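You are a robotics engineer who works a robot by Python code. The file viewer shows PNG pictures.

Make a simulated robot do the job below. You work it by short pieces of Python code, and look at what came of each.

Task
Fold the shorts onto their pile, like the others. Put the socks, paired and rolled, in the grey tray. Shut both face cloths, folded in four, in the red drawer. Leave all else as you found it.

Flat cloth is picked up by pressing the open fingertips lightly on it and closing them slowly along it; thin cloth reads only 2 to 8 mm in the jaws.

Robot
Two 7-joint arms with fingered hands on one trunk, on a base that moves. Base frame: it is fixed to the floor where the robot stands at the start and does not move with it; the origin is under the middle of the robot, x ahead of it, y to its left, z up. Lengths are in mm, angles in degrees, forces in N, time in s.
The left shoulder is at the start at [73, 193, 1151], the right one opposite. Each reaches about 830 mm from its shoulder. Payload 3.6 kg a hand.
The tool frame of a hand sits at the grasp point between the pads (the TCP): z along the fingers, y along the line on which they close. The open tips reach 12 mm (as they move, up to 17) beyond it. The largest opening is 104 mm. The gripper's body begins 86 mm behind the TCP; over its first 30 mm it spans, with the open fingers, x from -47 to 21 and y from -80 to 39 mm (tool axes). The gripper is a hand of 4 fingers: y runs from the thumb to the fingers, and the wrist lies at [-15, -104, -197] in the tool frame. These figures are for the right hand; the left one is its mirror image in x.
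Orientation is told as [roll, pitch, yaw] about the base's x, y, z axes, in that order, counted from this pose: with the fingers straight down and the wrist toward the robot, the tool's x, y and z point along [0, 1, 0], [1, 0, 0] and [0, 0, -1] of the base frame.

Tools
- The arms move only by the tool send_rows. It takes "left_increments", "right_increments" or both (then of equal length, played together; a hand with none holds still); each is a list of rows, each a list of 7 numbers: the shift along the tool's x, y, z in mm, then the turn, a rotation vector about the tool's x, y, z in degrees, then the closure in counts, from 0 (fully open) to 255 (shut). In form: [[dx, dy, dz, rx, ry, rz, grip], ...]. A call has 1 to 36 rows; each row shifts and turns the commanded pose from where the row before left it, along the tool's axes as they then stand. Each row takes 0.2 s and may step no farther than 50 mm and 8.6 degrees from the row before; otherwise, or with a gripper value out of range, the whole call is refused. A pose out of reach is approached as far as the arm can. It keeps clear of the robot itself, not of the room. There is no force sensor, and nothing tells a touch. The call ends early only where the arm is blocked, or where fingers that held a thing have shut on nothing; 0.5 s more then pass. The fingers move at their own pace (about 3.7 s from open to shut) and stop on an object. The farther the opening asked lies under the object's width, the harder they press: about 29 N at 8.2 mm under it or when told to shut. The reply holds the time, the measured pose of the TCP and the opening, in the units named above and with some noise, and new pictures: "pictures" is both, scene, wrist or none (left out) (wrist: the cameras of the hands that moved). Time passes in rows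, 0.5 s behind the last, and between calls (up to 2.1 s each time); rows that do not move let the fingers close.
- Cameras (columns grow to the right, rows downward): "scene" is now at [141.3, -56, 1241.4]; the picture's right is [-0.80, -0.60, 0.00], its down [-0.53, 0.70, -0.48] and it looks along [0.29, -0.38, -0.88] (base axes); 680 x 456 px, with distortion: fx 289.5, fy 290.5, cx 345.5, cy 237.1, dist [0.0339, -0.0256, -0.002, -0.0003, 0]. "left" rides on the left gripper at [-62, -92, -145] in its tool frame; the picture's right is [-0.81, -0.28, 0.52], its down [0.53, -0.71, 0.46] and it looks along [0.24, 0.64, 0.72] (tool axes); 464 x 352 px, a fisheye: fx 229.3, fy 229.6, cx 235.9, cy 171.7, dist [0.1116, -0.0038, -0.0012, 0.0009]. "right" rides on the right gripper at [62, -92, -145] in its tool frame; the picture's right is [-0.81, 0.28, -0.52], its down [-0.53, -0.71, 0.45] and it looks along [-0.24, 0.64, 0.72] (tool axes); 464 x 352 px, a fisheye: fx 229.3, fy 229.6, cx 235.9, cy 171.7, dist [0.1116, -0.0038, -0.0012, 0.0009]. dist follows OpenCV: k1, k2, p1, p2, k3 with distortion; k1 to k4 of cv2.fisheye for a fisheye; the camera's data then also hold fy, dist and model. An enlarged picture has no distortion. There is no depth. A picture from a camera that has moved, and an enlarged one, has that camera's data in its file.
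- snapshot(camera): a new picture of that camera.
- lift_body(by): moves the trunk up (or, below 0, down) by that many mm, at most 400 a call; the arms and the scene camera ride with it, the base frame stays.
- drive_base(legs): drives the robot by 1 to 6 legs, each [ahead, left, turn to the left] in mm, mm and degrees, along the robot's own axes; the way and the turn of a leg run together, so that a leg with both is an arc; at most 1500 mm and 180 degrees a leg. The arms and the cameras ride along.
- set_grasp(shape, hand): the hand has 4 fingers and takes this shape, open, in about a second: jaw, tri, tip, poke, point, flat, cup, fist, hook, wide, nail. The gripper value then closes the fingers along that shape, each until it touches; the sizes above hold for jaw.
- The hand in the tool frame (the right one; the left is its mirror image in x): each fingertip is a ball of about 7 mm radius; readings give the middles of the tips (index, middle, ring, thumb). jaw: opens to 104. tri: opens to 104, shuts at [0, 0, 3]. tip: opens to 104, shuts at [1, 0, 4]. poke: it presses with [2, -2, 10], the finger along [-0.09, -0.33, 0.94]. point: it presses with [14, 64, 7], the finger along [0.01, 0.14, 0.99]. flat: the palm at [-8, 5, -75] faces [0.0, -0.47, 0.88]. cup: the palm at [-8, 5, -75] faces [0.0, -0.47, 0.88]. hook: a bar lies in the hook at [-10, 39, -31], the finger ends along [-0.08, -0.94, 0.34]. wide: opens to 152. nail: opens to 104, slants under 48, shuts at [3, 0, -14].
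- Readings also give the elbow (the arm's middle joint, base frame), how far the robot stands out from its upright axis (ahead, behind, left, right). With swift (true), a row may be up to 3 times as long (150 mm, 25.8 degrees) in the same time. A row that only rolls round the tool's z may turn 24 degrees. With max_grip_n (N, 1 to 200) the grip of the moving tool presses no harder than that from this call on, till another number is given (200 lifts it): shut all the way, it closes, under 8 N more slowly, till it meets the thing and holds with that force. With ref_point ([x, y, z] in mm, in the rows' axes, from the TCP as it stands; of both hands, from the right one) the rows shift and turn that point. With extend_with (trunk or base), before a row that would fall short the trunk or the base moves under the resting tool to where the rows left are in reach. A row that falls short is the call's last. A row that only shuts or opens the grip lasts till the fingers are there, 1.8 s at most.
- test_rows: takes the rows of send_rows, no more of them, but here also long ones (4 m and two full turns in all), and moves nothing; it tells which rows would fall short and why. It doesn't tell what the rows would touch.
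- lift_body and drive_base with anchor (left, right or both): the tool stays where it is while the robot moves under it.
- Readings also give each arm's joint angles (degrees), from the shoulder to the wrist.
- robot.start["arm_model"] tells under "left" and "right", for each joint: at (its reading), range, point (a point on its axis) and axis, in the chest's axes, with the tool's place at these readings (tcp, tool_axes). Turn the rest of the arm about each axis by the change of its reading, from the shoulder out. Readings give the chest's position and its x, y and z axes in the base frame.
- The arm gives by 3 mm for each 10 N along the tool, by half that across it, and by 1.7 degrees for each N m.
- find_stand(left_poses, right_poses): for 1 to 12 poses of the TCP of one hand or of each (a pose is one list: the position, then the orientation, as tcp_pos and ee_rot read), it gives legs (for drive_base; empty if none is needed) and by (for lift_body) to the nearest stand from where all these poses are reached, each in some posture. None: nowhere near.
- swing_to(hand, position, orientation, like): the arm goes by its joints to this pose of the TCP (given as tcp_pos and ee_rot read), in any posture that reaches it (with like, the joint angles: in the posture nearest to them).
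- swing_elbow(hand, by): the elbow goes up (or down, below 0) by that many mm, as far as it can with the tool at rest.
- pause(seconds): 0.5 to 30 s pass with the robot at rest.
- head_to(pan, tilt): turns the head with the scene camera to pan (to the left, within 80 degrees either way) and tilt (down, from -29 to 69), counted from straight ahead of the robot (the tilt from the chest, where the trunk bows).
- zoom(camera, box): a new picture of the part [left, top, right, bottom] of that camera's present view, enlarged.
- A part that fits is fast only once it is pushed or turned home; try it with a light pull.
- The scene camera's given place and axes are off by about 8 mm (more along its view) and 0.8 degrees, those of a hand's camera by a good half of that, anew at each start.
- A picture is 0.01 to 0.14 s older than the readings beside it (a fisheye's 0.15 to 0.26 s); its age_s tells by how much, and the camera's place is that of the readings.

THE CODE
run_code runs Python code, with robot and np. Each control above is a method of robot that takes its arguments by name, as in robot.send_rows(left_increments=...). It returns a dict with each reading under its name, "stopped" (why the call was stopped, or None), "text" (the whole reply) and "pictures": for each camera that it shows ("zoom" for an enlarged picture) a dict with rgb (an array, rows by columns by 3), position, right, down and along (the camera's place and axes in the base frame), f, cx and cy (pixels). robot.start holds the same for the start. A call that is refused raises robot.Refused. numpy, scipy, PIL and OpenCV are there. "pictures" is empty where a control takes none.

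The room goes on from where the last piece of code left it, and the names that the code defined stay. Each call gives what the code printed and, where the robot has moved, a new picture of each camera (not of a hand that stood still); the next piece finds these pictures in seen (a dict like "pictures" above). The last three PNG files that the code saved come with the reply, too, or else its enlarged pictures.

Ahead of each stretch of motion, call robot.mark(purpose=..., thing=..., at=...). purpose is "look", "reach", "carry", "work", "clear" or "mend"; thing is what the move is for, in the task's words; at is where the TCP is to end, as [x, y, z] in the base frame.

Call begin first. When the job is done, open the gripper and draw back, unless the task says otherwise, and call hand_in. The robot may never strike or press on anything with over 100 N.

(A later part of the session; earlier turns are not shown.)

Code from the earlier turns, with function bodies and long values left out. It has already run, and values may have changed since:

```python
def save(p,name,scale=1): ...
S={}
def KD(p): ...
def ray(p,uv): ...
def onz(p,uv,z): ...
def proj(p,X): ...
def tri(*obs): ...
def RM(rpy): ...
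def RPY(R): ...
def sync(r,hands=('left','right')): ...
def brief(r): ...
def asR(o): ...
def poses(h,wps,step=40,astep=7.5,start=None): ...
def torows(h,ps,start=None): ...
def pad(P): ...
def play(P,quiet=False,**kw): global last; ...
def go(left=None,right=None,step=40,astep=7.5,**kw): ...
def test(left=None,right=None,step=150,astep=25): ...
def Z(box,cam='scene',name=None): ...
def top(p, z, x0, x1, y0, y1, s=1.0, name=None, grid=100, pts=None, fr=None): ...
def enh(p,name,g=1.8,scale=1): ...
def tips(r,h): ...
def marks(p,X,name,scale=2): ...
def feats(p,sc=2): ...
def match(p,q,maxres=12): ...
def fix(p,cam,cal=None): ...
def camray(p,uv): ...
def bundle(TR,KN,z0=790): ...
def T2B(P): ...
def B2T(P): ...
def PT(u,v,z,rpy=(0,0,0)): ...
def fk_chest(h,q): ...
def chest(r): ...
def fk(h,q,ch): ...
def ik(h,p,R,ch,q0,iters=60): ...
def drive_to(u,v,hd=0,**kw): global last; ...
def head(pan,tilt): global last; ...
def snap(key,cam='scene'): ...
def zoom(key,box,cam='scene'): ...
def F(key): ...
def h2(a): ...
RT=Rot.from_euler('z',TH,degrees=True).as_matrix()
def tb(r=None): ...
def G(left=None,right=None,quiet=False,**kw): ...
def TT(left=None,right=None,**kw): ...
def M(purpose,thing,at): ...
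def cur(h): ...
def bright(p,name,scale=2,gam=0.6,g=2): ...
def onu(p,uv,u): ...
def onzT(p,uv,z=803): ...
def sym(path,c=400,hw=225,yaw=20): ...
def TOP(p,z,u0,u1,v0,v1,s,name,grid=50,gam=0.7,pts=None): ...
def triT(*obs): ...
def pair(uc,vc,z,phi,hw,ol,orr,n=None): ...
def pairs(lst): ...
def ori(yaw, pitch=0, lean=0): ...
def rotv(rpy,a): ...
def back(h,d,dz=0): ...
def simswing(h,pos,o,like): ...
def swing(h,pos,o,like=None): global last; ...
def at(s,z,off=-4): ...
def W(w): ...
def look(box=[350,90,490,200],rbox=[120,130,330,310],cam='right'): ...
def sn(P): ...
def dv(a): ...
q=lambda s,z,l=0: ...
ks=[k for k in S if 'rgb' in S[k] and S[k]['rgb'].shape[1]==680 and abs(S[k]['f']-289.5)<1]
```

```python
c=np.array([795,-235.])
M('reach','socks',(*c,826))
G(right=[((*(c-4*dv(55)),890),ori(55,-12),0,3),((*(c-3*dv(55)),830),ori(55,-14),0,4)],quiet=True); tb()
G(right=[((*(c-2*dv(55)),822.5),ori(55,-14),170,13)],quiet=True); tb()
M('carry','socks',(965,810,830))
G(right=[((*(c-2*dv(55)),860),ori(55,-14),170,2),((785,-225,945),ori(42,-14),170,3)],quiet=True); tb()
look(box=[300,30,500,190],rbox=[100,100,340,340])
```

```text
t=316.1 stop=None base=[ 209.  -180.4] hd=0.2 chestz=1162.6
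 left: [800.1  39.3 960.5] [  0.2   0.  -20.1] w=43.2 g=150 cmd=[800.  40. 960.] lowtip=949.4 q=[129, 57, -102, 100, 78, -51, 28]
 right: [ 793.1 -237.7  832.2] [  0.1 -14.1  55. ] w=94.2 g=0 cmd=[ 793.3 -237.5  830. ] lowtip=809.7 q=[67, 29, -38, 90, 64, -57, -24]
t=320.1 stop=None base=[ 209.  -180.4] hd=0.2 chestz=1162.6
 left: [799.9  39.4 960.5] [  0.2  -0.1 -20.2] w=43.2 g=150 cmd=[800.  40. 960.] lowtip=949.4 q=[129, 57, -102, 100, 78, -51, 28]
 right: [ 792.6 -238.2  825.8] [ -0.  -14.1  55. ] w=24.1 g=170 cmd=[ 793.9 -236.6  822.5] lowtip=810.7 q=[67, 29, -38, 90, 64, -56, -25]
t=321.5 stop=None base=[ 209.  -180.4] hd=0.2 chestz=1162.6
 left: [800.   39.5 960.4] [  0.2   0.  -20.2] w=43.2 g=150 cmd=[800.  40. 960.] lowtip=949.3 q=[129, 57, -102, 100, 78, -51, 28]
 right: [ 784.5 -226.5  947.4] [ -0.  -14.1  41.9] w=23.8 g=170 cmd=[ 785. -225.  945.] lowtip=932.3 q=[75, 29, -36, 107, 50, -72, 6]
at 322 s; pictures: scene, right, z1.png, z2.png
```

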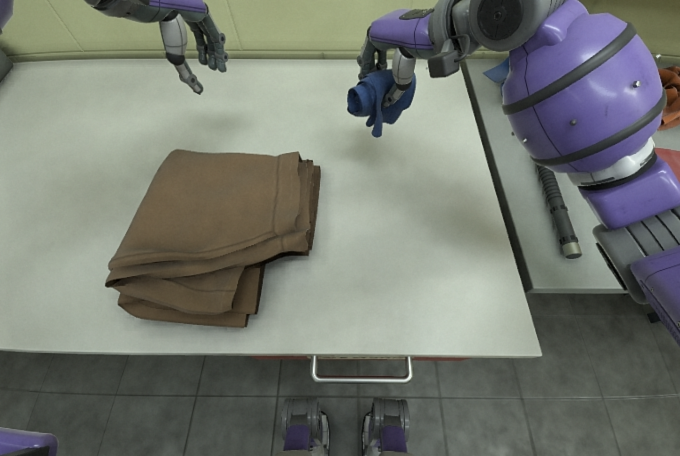

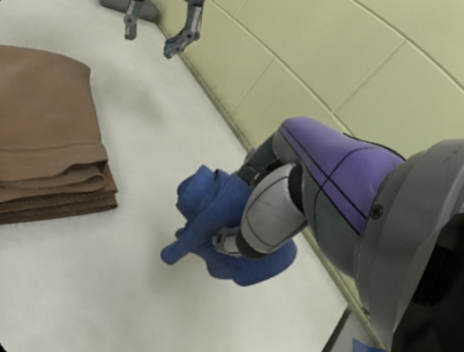

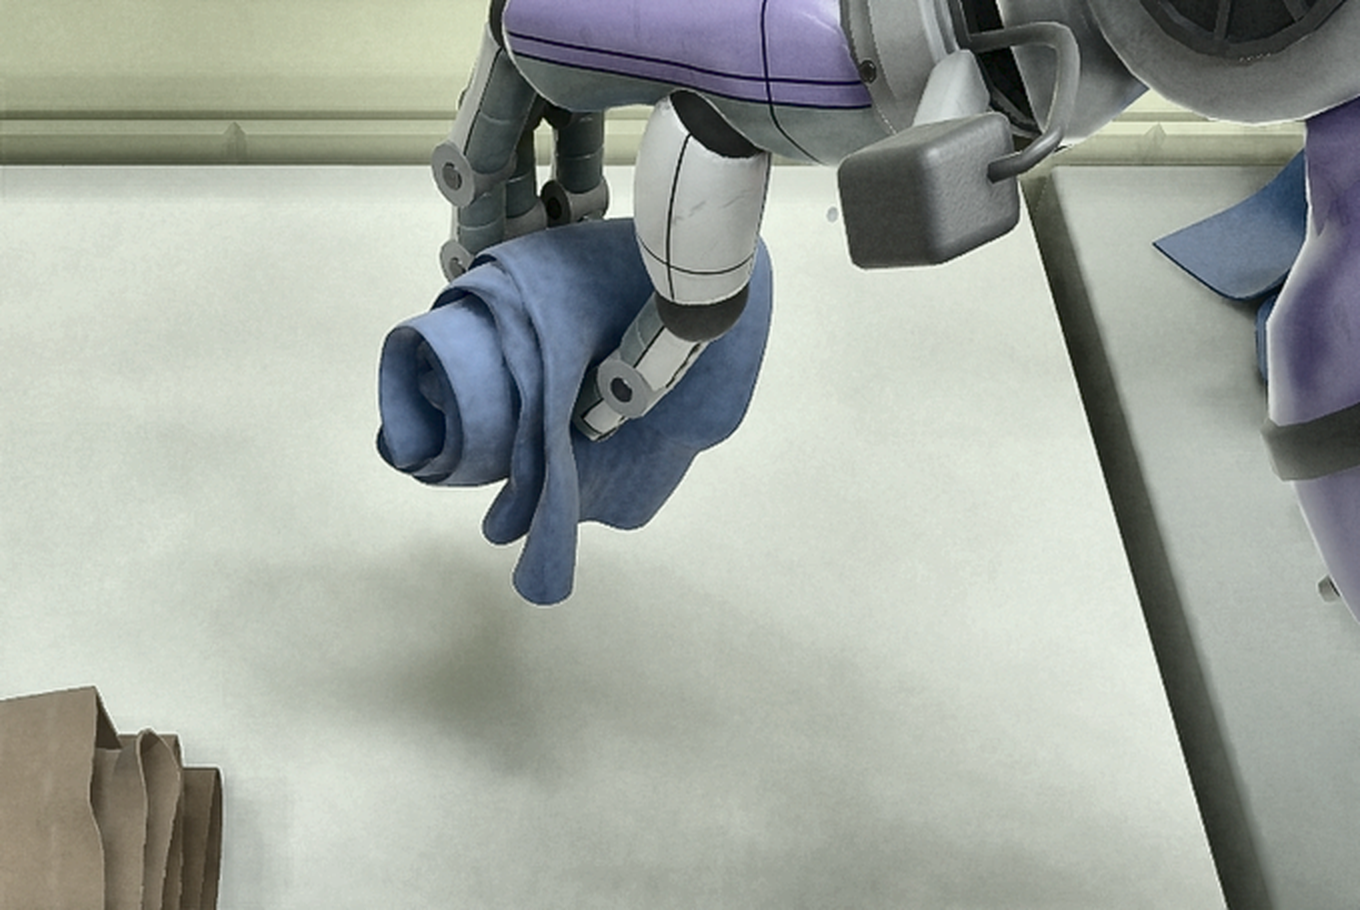

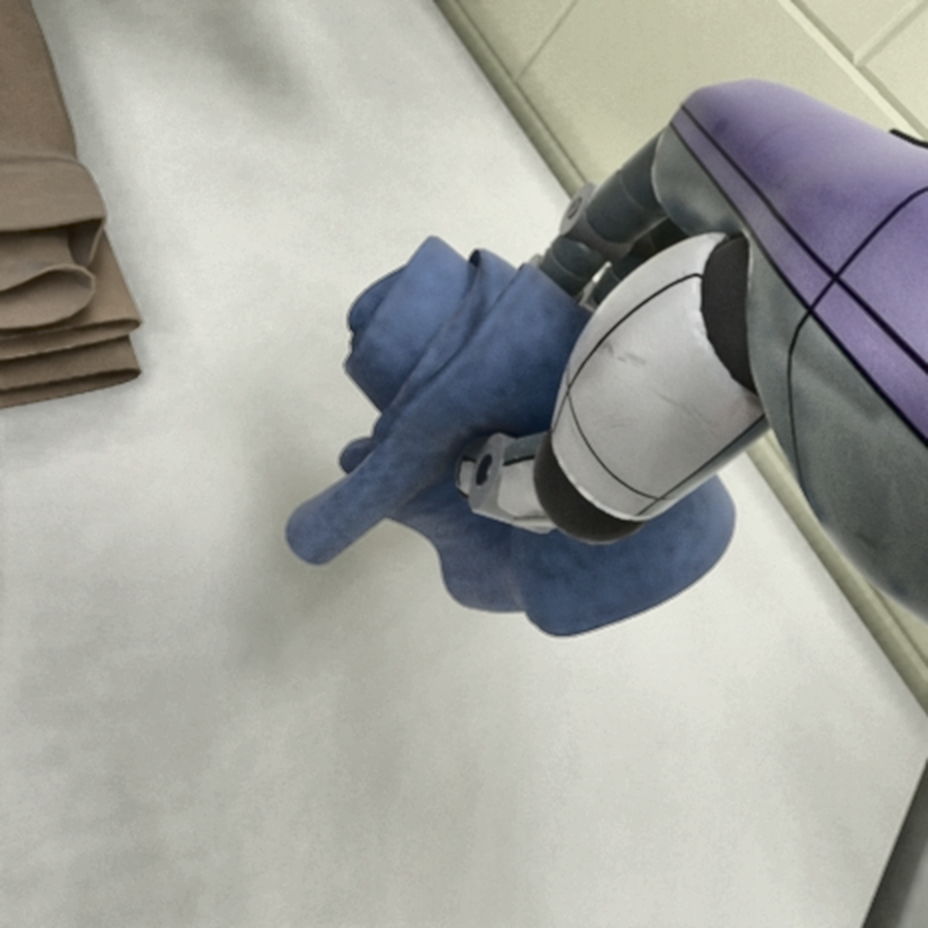

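```python
drive_to(209,800); tb()
snap('a'); bright(F('a'),'z1.png',scale=2)
```

```text
t=331.8 stopped=None base=[348.9, 743.9, -10.5] chest=[405.1, 734.6, 1162.6] trunk=[-386.0, 150.0]
 left: [971.8, 851.1, 960.3] [0.2, 0.0, -30.8] w=43.2 q=[129.3, 57.0, -102.5, 99.7, 77.9, -51.3, 28.2] elb=[692.0, 1127.0, 1180.0] | cmd [971.8 851.1 960.3]
 right: [907.2, 592.5, 946.9] [0.0, -14.1, 31.5] w=23.8 q=[74.5, 29.3, -35.7, 106.9, 50.3, -71.6, 5.5] elb=[573.0, 367.0, 972.0] | cmd [907.2 592.5 946.9]
base in T [213.  793.6] -0.40000000000000036
t=331.8 stop=None base=[213.  793.6] hd=-0.4 chestz=1162.6
 left: [ 807.5 1008.3  960.3] [  0.2   0.  -20.7] w=43.2 g=150 cmd=[ 807.5 1008.3  960.3] lowtip=949.2 q=[129, 57, -102, 100, 78, -51, 28]
 right: [789.2 742.4 946.9] [ -0.  -14.1  41.6] w=23.8 g=170 cmd=[789.2 742.4 946.9] lowtip=931.8 q=[74, 29, -36, 107, 50, -72, 6]
at 332 s; pictures: scene, right, left, z1.png
```

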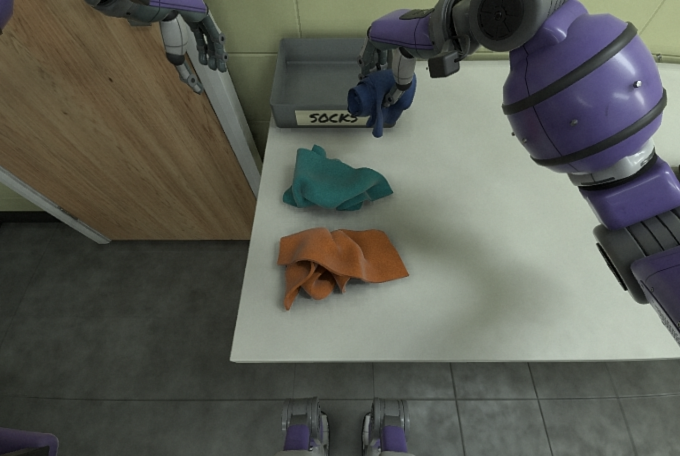

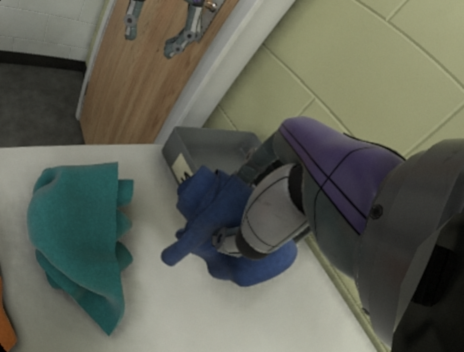

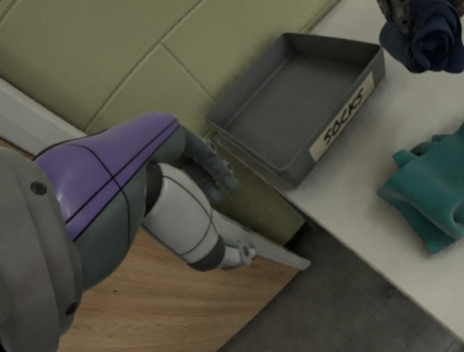

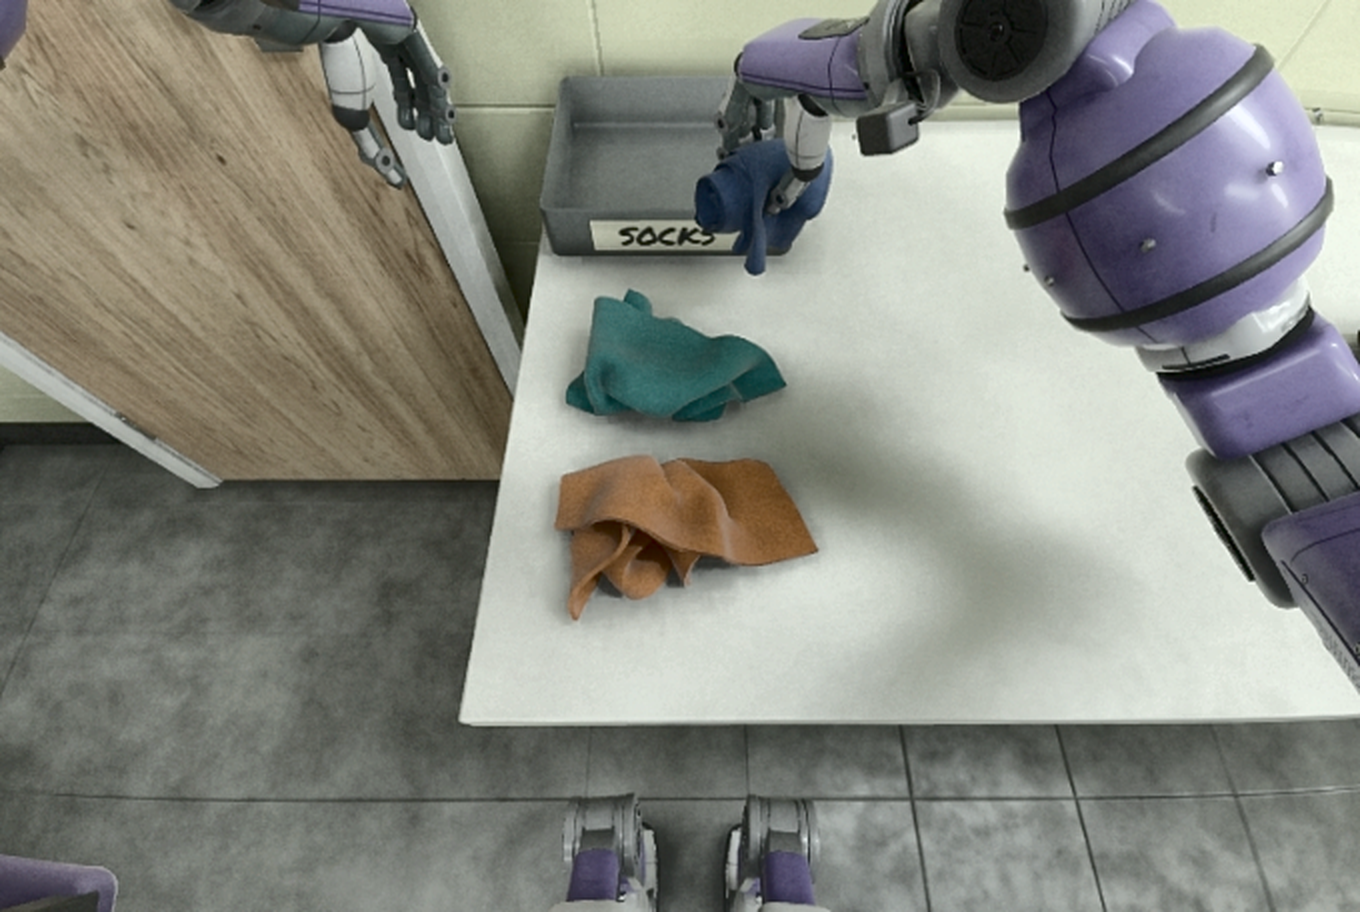

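```python
p=F('a')
for uv in [(541,208),(563,77),(700,212)]: print(onzT(p,h2(uv),856).round())
print(onzT(p,h2((460,720)),800.5).round(), onzT(p,h2((1340,716)),800.5).round())
yw=28
e=np.array([968,800.])
wp=[((900,790,945),ori(33,-16),170),((*(e+36*dv(yw)),915),ori(yw,-20),170),((*(e+38*dv(yw)),858),ori(yw,-20),170,3),((*(e+16*dv(yw)),838),ori(yw,-14),170,2),((*e,828),ori(yw,-8),170,2)]
t=TT(right=wp)
```

```text
[877. 942. 856.]
[1102.  943.  856.]
[871. 783. 856.]
[409. 957. 800.] [409. 325. 800.]
right hand would fall short: row 5 (row 5: the arm is stretched; short by 10.0 mm and 0.0 degrees; another posture of the arm reaches the last pose; with extend_with the robot looks for a place from which the rows are in reach)
at 332 s; pictures: scene
```

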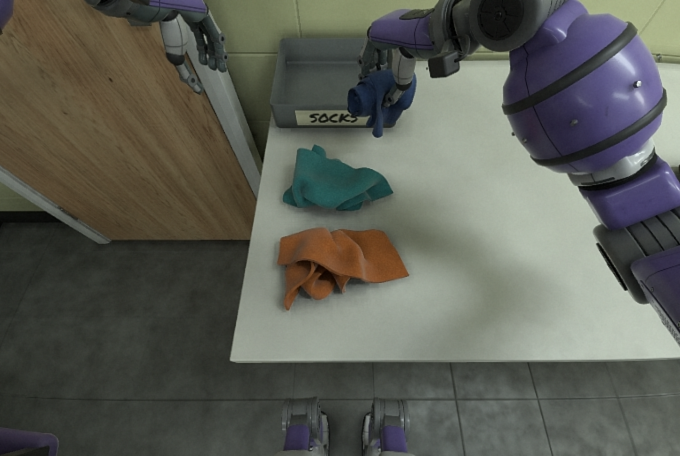

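```python
yw=25
for eu,ev in [(962,790),(958,785),(952,785)]:
    e=np.array([eu,ev*1.])
    wp=[((900,780,945),ori(31,-17),170),((*(e+34*dv(yw)),915),ori(yw,-22),170),((*(e+36*dv(yw)),858),ori(yw,-22),170,3),((*(e+16*dv(yw)),838),ori(yw,-16),170,2),((*e,828),ori(yw,-11),170,2)]
    t=TT(right=wp)
    if 'every row' in t['text']:
        M('carry','socks',(*e,828)); G(right=wp,quiet=True); tb(); look(box=[260,20,440,150],rbox=[100,100,340,340]); break
```

```text
every row is in reach
t=334.9 stop=None base=[213.1 793.5] hd=-0.4 chestz=1163.0
 left: [ 807.4 1007.9  960.4] [  0.2  -0.1 -20.7] w=43.2 g=150 cmd=[ 807.5 1008.3  960.3] lowtip=949.3 q=[129, 57, -102, 100, 78, -51, 28]
 right: [962.3 790.1 830.3] [  0.  -11.4  25. ] w=24.1 g=170 cmd=[962. 790. 828.] lowtip=816.1 q=[91, 1, -45, 38, 40, -42, -1]
at 335 s; pictures: scene, right, z1.png, z2.png
```

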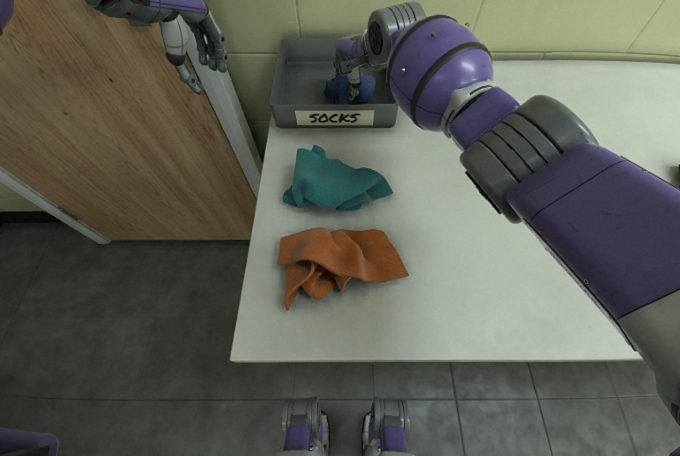

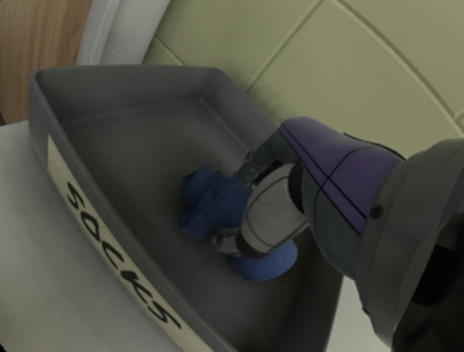

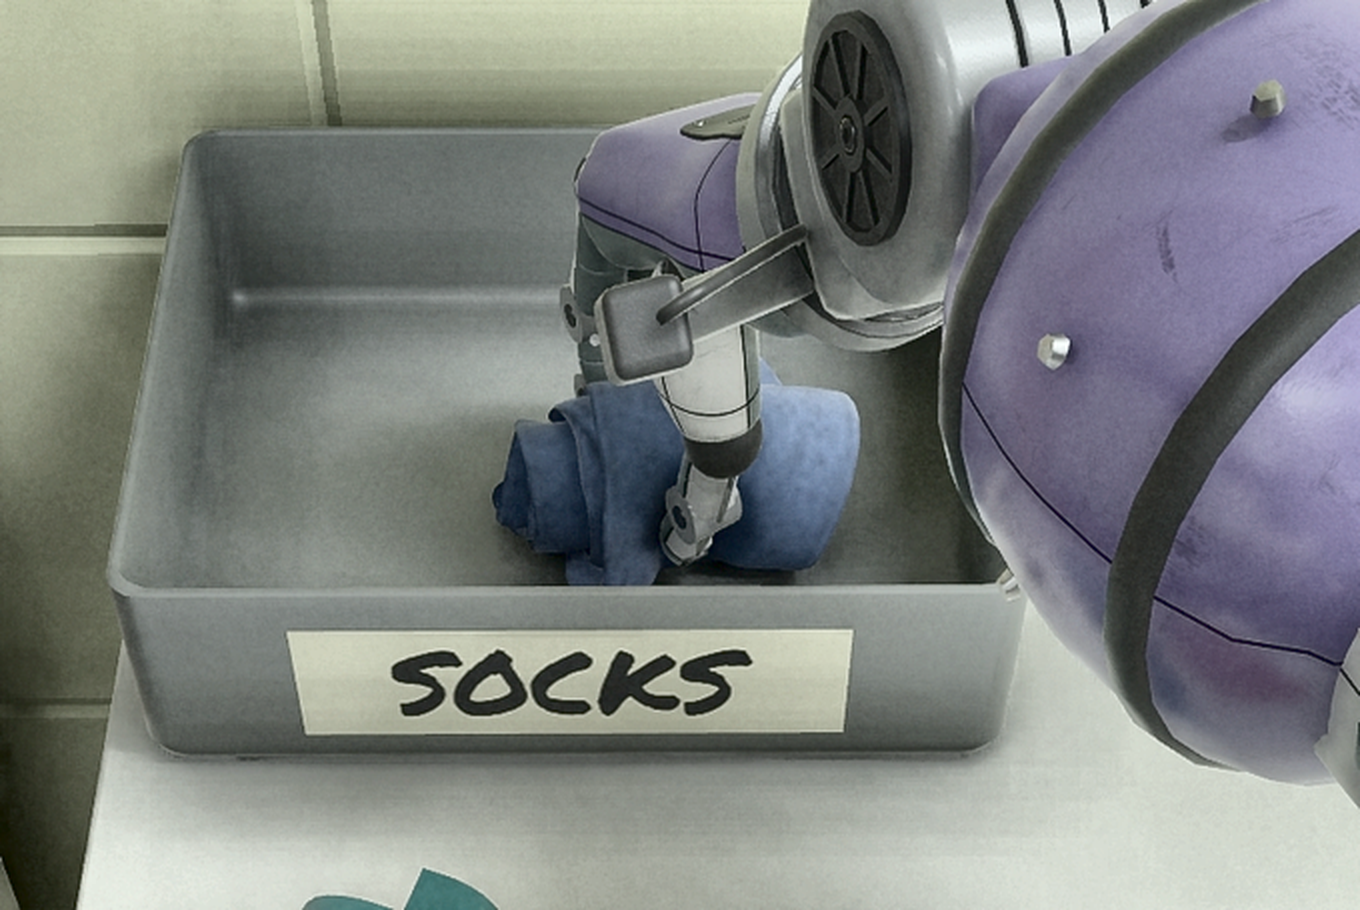

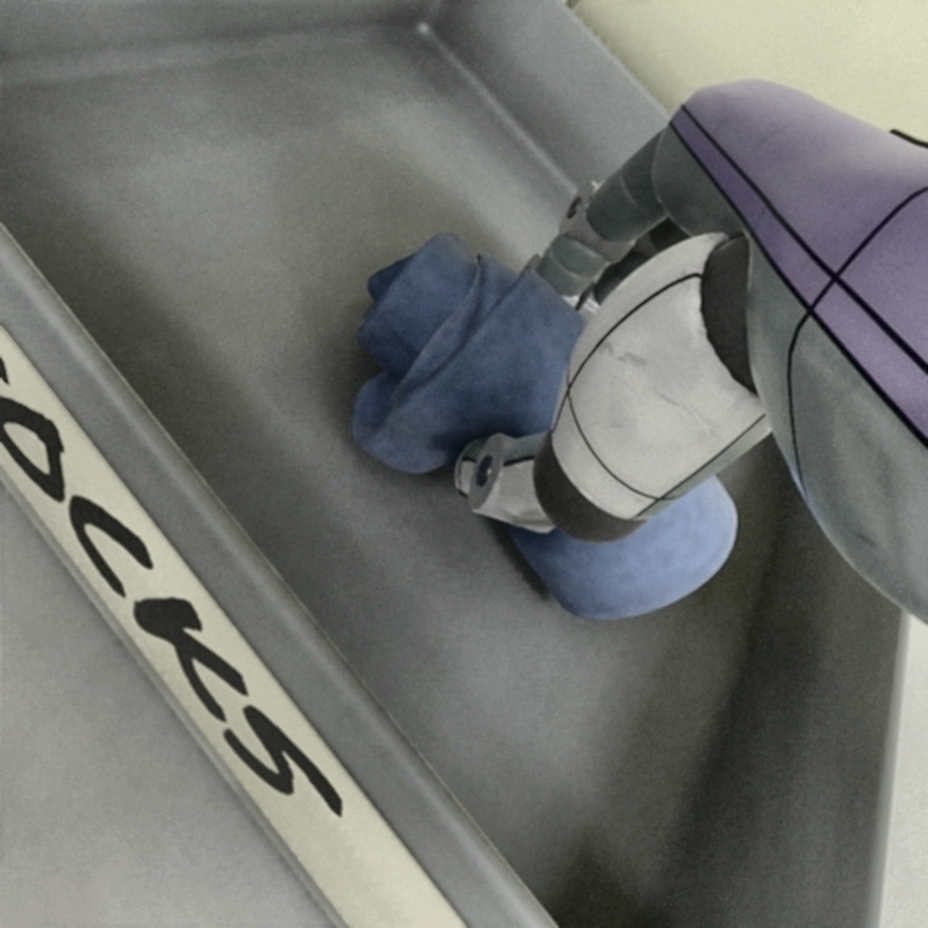

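```python
M('clear','socks',(740,560,960))
G(right=[((*(e+4*dv(yw)),829),None,45,1),(None,None,45,1)],quiet=True); tb()
G(right=[((*(e+0*dv(yw)),920),ori(yw,-12),45,3),((880,720,960),ori(25,-8),100,3),((740,560,960),ori(20,0),130,5)],quiet=True); tb()
look(box=[260,20,440,150],cam=None)
zoom('zt',[265,130,425,320]); bright(F('zt'),'z2.png',scale=2)
```

```text
t=336.1 stop=None base=[213.1 793.5] hd=-0.4 chestz=1163.0
 left: [ 807.5 1007.8  960.5] [  0.2   0.  -20.7] w=43.2 g=150 cmd=[ 807.5 1008.3  960.3] lowtip=949.4 q=[129, 57, -102, 100, 78, -51, 28]
 right: [965.  790.8 828.9] [  0.1 -11.1  24.9] w=87.0 g=45 cmd=[965.6 791.7 829. ] lowtip=809.0 q=[92, 0, -45, 35, 41, -41, -2]
t=338.9 stop=None base=[213.1 793.6] hd=-0.4 chestz=1162.3
 left: [ 807.8 1008.3  959.9] [  0.2   0.  -20.7] w=43.2 g=150 cmd=[ 807.5 1008.3  960.3] lowtip=948.8 q=[129, 57, -102, 100, 78, -51, 28]
 right: [740.1 560.4 959.9] [-0.1 -0.3 20. ] w=49.9 g=130 cmd=[740. 560. 960.] lowtip=949.1 q=[72, 53, -27, 115, 59, -84, 19]
at 339 s; pictures: scene, right, z1.png, z2.png
```

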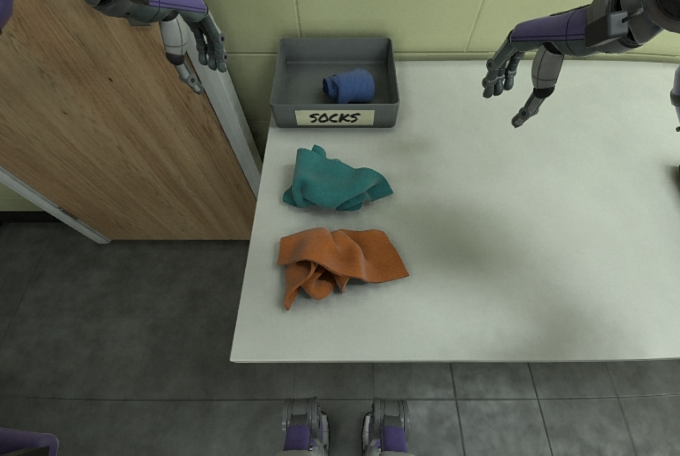

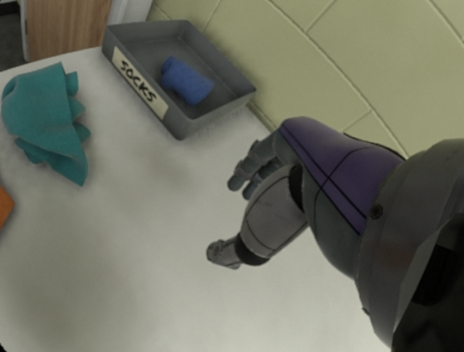

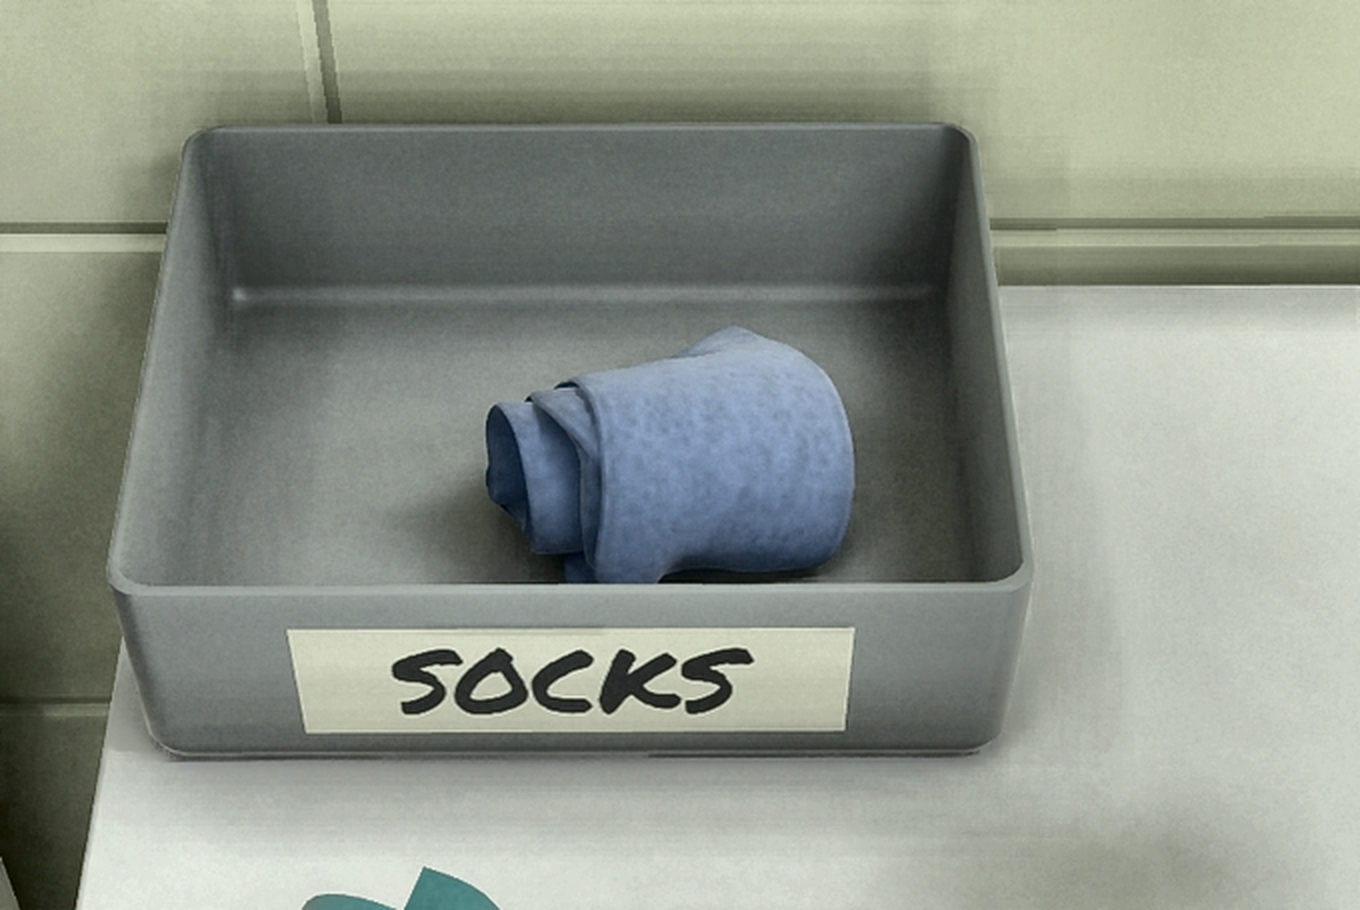

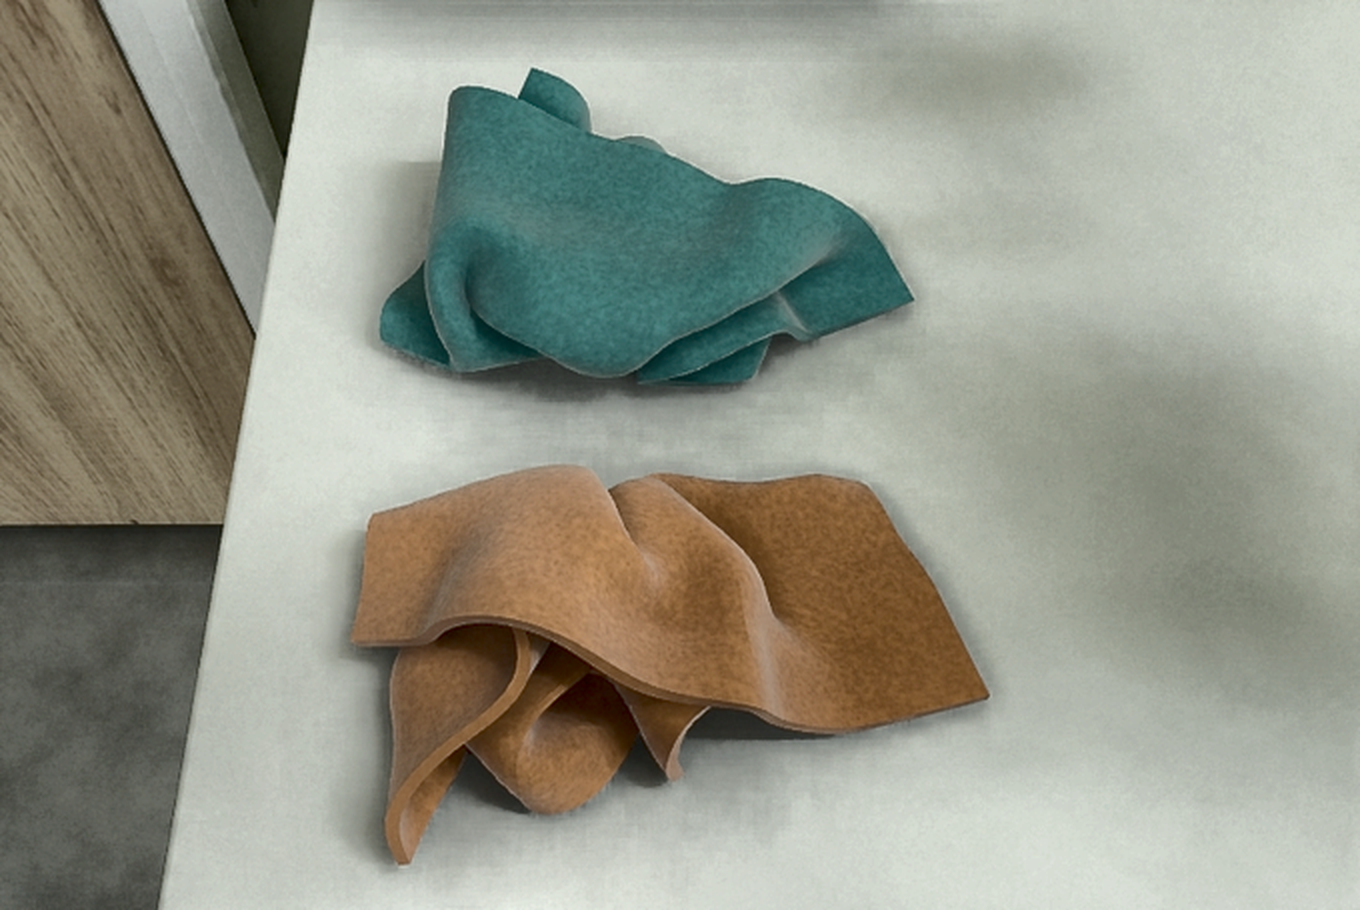

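```python
zoom('zo',[270,215,420,320]); bright(F('zo'),'z1.png',scale=2)
snap('r','right'); snap('l','left')
bright(F('r'),'z2.png',scale=2)
p=F('zt')
for n,uv in dict(oL=(352,640),oR=(988,697),oFL=(372,515),oFR=(865,485),o3=(402,863),tR=(914,298),tF=(532,70),tFL=(455,90),tL=(382,340)).items(): print(n,onzT(p,h2(uv),805).round(),onzT(p,h2(uv),830).round())
TOP(F('e'),805,440,900,600,1000,2.2,'z3.png',grid=50)
```

```text
oL [555. 905. 805.] [545. 899. 830.]
oR [534. 690. 805.] [525. 695. 830.]
oFL [603. 904. 805.] [590. 897. 830.]
oFR [615. 726. 805.] [602. 730. 830.]
o3 [479. 881. 805.] [473. 876. 830.]
tR [699. 702. 805.] [680. 707. 830.]
tF [819. 857. 805.] [794. 853. 830.]
tFL [808. 889. 805.] [783. 884. 830.]
tL [679. 908. 805.] [662. 901. 830.]
at 339 s; pictures: z1.png, z2.png, z3.png
```

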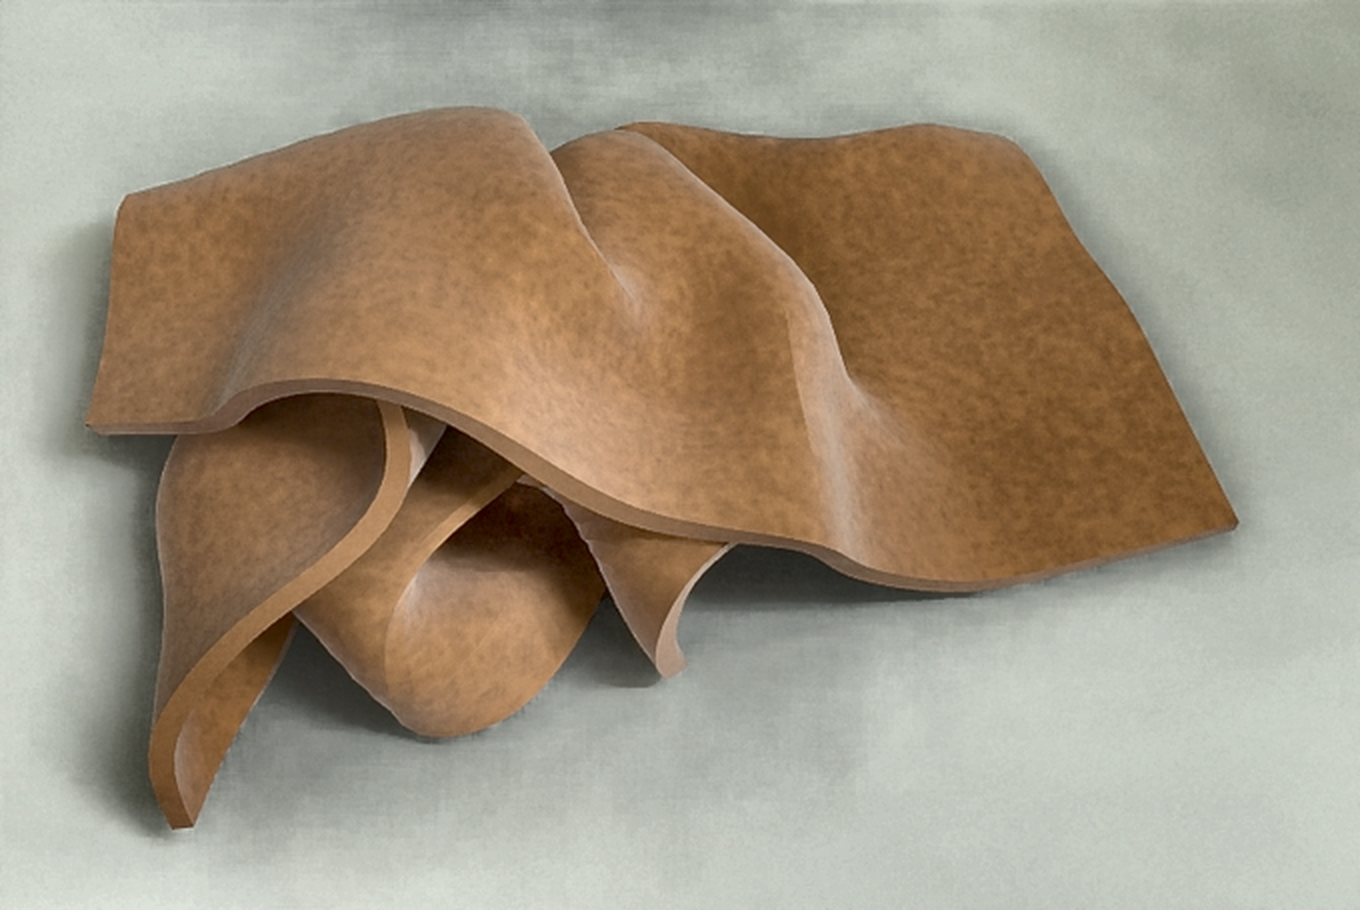

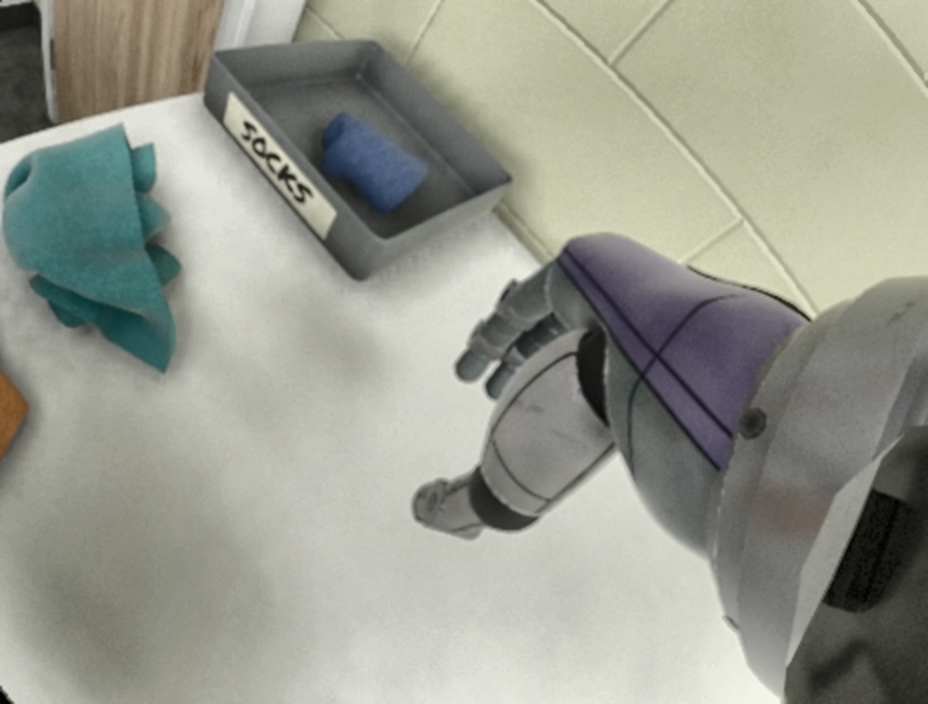

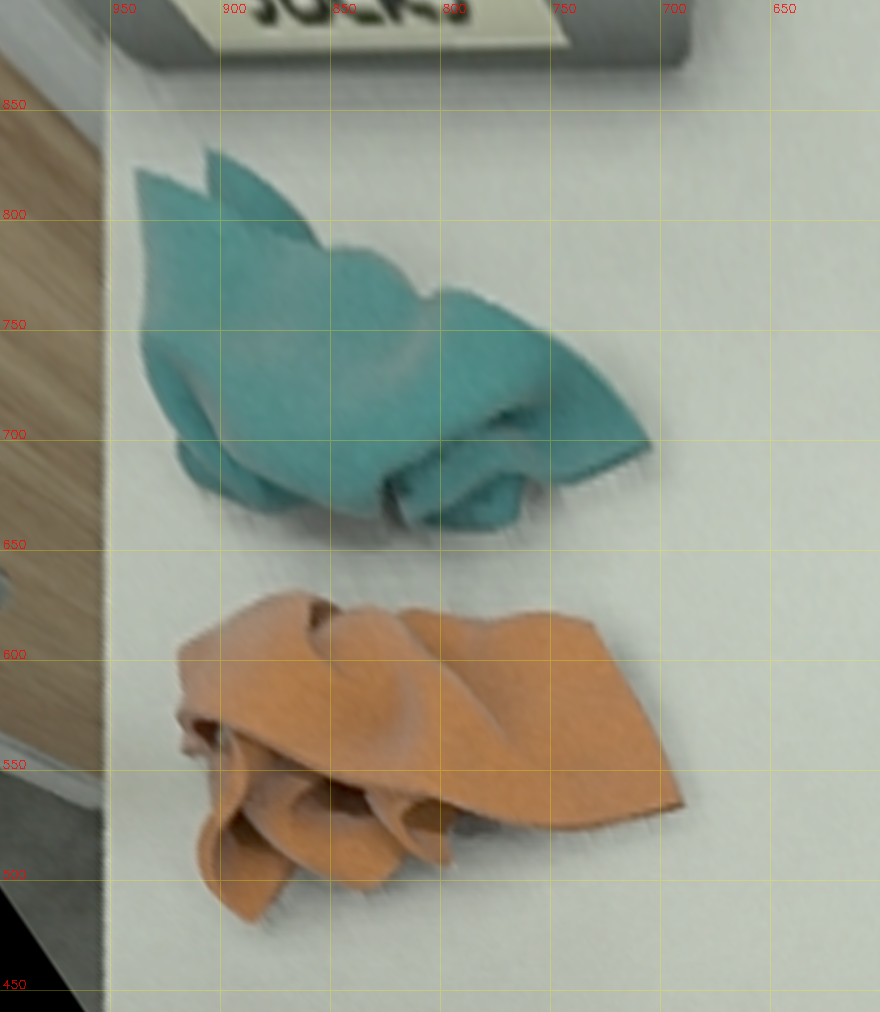

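```python
bright(F('ec'),'z1.png',scale=2)
zoom('zr',[0,40,120,210],'right'); bright(F('zr'),'z2.png',scale=2)
zoom('zl',[340,100,464,270],'left'); bright(F('zl'),'z3.png',scale=2)
```

```text
at 339 s; pictures: z1.png, z2.png, z3.png
```

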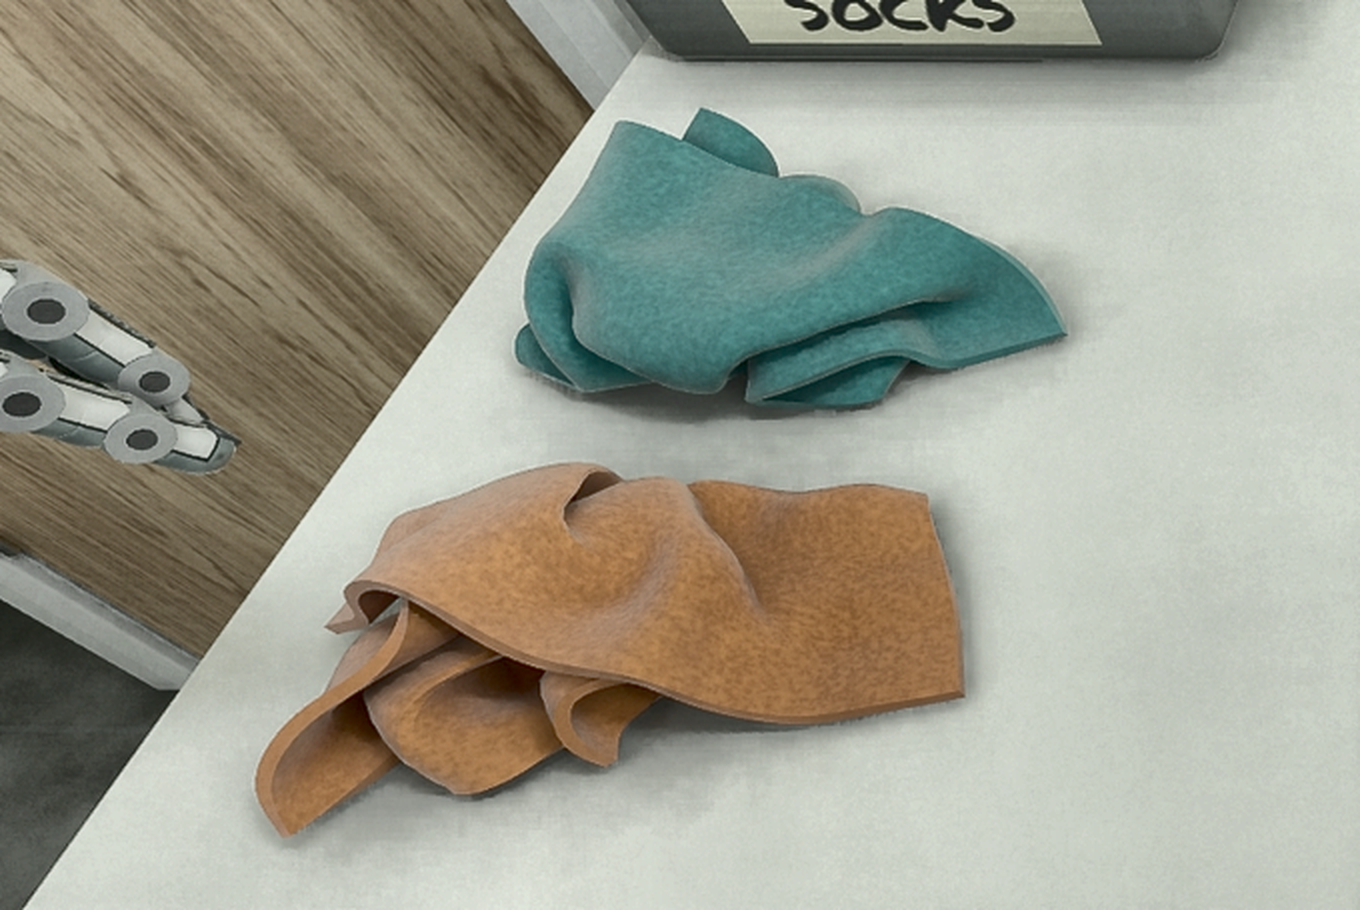

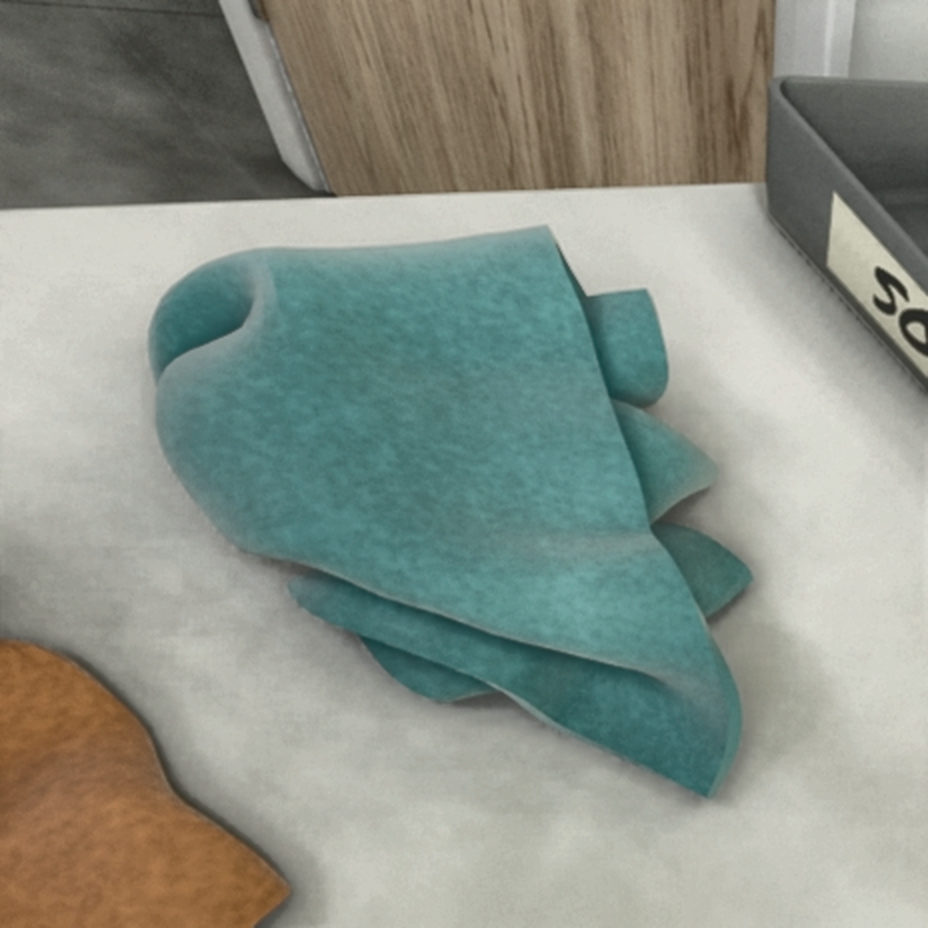

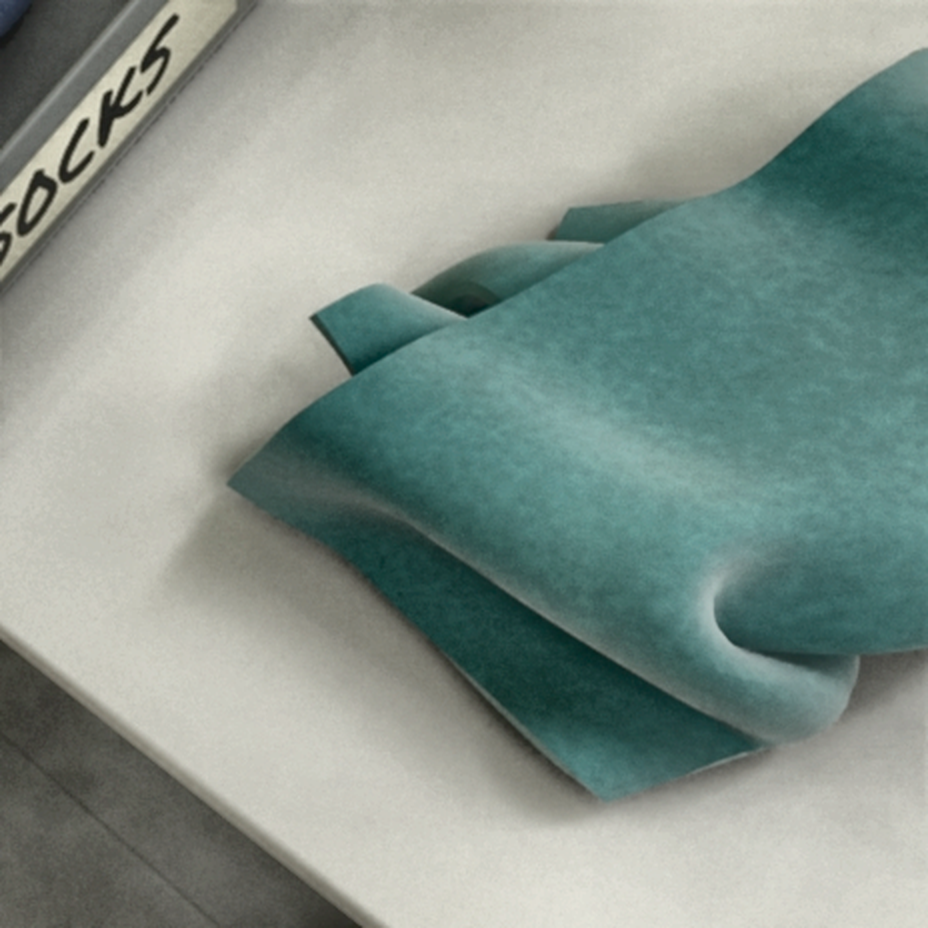

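```python
for n,obs in dict(oL=[('zo',(88,427)),('ec',(325,628))],oR=[('zo',(1238,523)),('ec',(965,693))],oApex=[('zo',(310,382)),('ec',(355,583))],oFR=[('zo',(1020,145)),('ec',(927,494))],oFL=[('zo',(125,197)),('ec',(397,519))],o3=[('zo',(185,825)),('ec',(288,835))],
    tR=[('zt',(914,298)),('zr',(710,795))],tF=[('zt',(532,70)),('zr',(648,290)),('zl',(311,317))],tTop=[('zt',(457,89)),('zr',(548,227))]).items():
    print(n,end=' '); triT(*[(k,h2(uv)) for k,uv in obs])
for z in (803,815,825,835): print(z,onzT(F('zl'),h2((228,485)),z).round(),onzT(F('zl'),h2((602,800)),z).round())
```

```text
oL [548.8 902.  817.9] [0.2, 0.2]
oR [534.8 688.9 803.9] [0.0, 0.0]
oApex [540.2 855.1 858.4] [0.1, 0.1]
oFR [612.2 725.5 810.8] [0.6, 0.6]
oFL [593.8 899.6 820.6] [1.1, 1.1]
o3 [477.3 878.9 810.5] [0.2, 0.2]
tR [697.4 703.6 808.8] [1.7, 1.7]
tF [773.  851.5 850.7] [1.2, 0.8, 1.1]
tTop [760.6 877.9 853.7] [0.1, 0.1]
803 [773. 886. 803.] [677. 908. 803.]
815 [770. 890. 815.] [678. 911. 815.]
825 [768. 893. 825.] [679. 913. 825.]
835 [765. 896. 835.] [679. 916. 835.]
at 339 s; pictures: none, as the robot has not moved
```

```python
def curve3(ka,A,kb,B):
    pa,pb=F(ka),F(kb); B=np.array(B,float)
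    Bd=np.vstack([np.linspace(B[i],B[i+1],25,endpoint=False) for i in range(len(B)-1)]+[B[-1:]])
    ob=np.array(pb['position']); oa=np.array(pa['position'])
    db=np.array([ray(pb,h2(b)) for b in Bd]).reshape(len(Bd),-1)[:,-3:]
    out=[]
    for a in A:
        da=np.array(ray(pa,h2(a))).ravel()[-3:]
        n=np.cross(da,db); d=np.abs(n@(ob-oa))/np.linalg.norm(n,axis=1); i=d.argmin()
        t=np.linalg.lstsq(np.c_[da,-db[i]],ob-oa,rcond=None)[0]
        P=B2T(oa+t[0]*da); out.append(P); print(a,P,round(d[i],1))
    return np.array(out)
curve3('zr',[(735,760),(741,715),(730,670),(705,615),(650,530),(620,420),(585,310),(548,227)],'ec',[(1067,333),(1045,290),(1015,258),(975,235),(930,215),(895,208),(865,214),(830,196),(780,178),(730,165),(685,140),(650,127),(618,121)])
```

```text
(735, 760) [709.2 709.6 813.2] 0.1
(741, 715) [716.4 718.1 822.1] 0.0
(730, 670) [719.9 728.4 831.3] 0.0
(705, 615) [721.8 742.5 841. ] 0.2
(650, 530) [727.  775.6 839.4] 0.1
(620, 420) [740.  810.2 845.5] 0.1
(585, 310) [752.4 846.7 851.6] 0.2
(548, 227) [759.2 874.8 856.6] 0.1
at 339 s; pictures: none, as the robot has not moved
```

```python
L=[((765,900,925),ori(-8,8),170),((760,884,895),ori(-8,10),170)]
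R=[((722,700,900),ori(5,0),180),((716,726,872),ori(0,0),180)]
t=TT(L+[((760,884,840),ori(-8,12),170)],R+[((715,727,815),ori(0,0),180)])
if 'every row' in t['text']:
    M('reach','face cloths',(715,727,815)); G(L,R)
    snap('a'); zoom('zt',[265,110,425,230]); bright(F('zt'),'z1.png',scale=2)
    zoom('zl',[150,130,370,340],'left'); bright(F('zl'),'z2.png',scale=2)
    zoom('zr',[90,130,310,340],'right'); bright(F('zr'),'z3.png',scale=2)
```

```text
every row is in reach
t=340.4 stop=None base=[213.1 793.5] hd=-0.4 chestz=1161.0
 left: [759.7 883.2 895.2] [ 0.  10.  -8.1] w=35.1 g=170 cmd=[760. 884. 895.] lowtip=879.7 q=[125, 38, -105, 104, 66, -65, 66]
 right: [716.1 726.3 872.2] [ 0.   0.1 -0.2] w=29.9 g=180 cmd=[716. 726. 872.] lowtip=860.9 q=[71, 26, -50, 119, 21, -100, 56]
at 340 s; pictures: scene, right, left, z1.png, z2.png, z3.png
```

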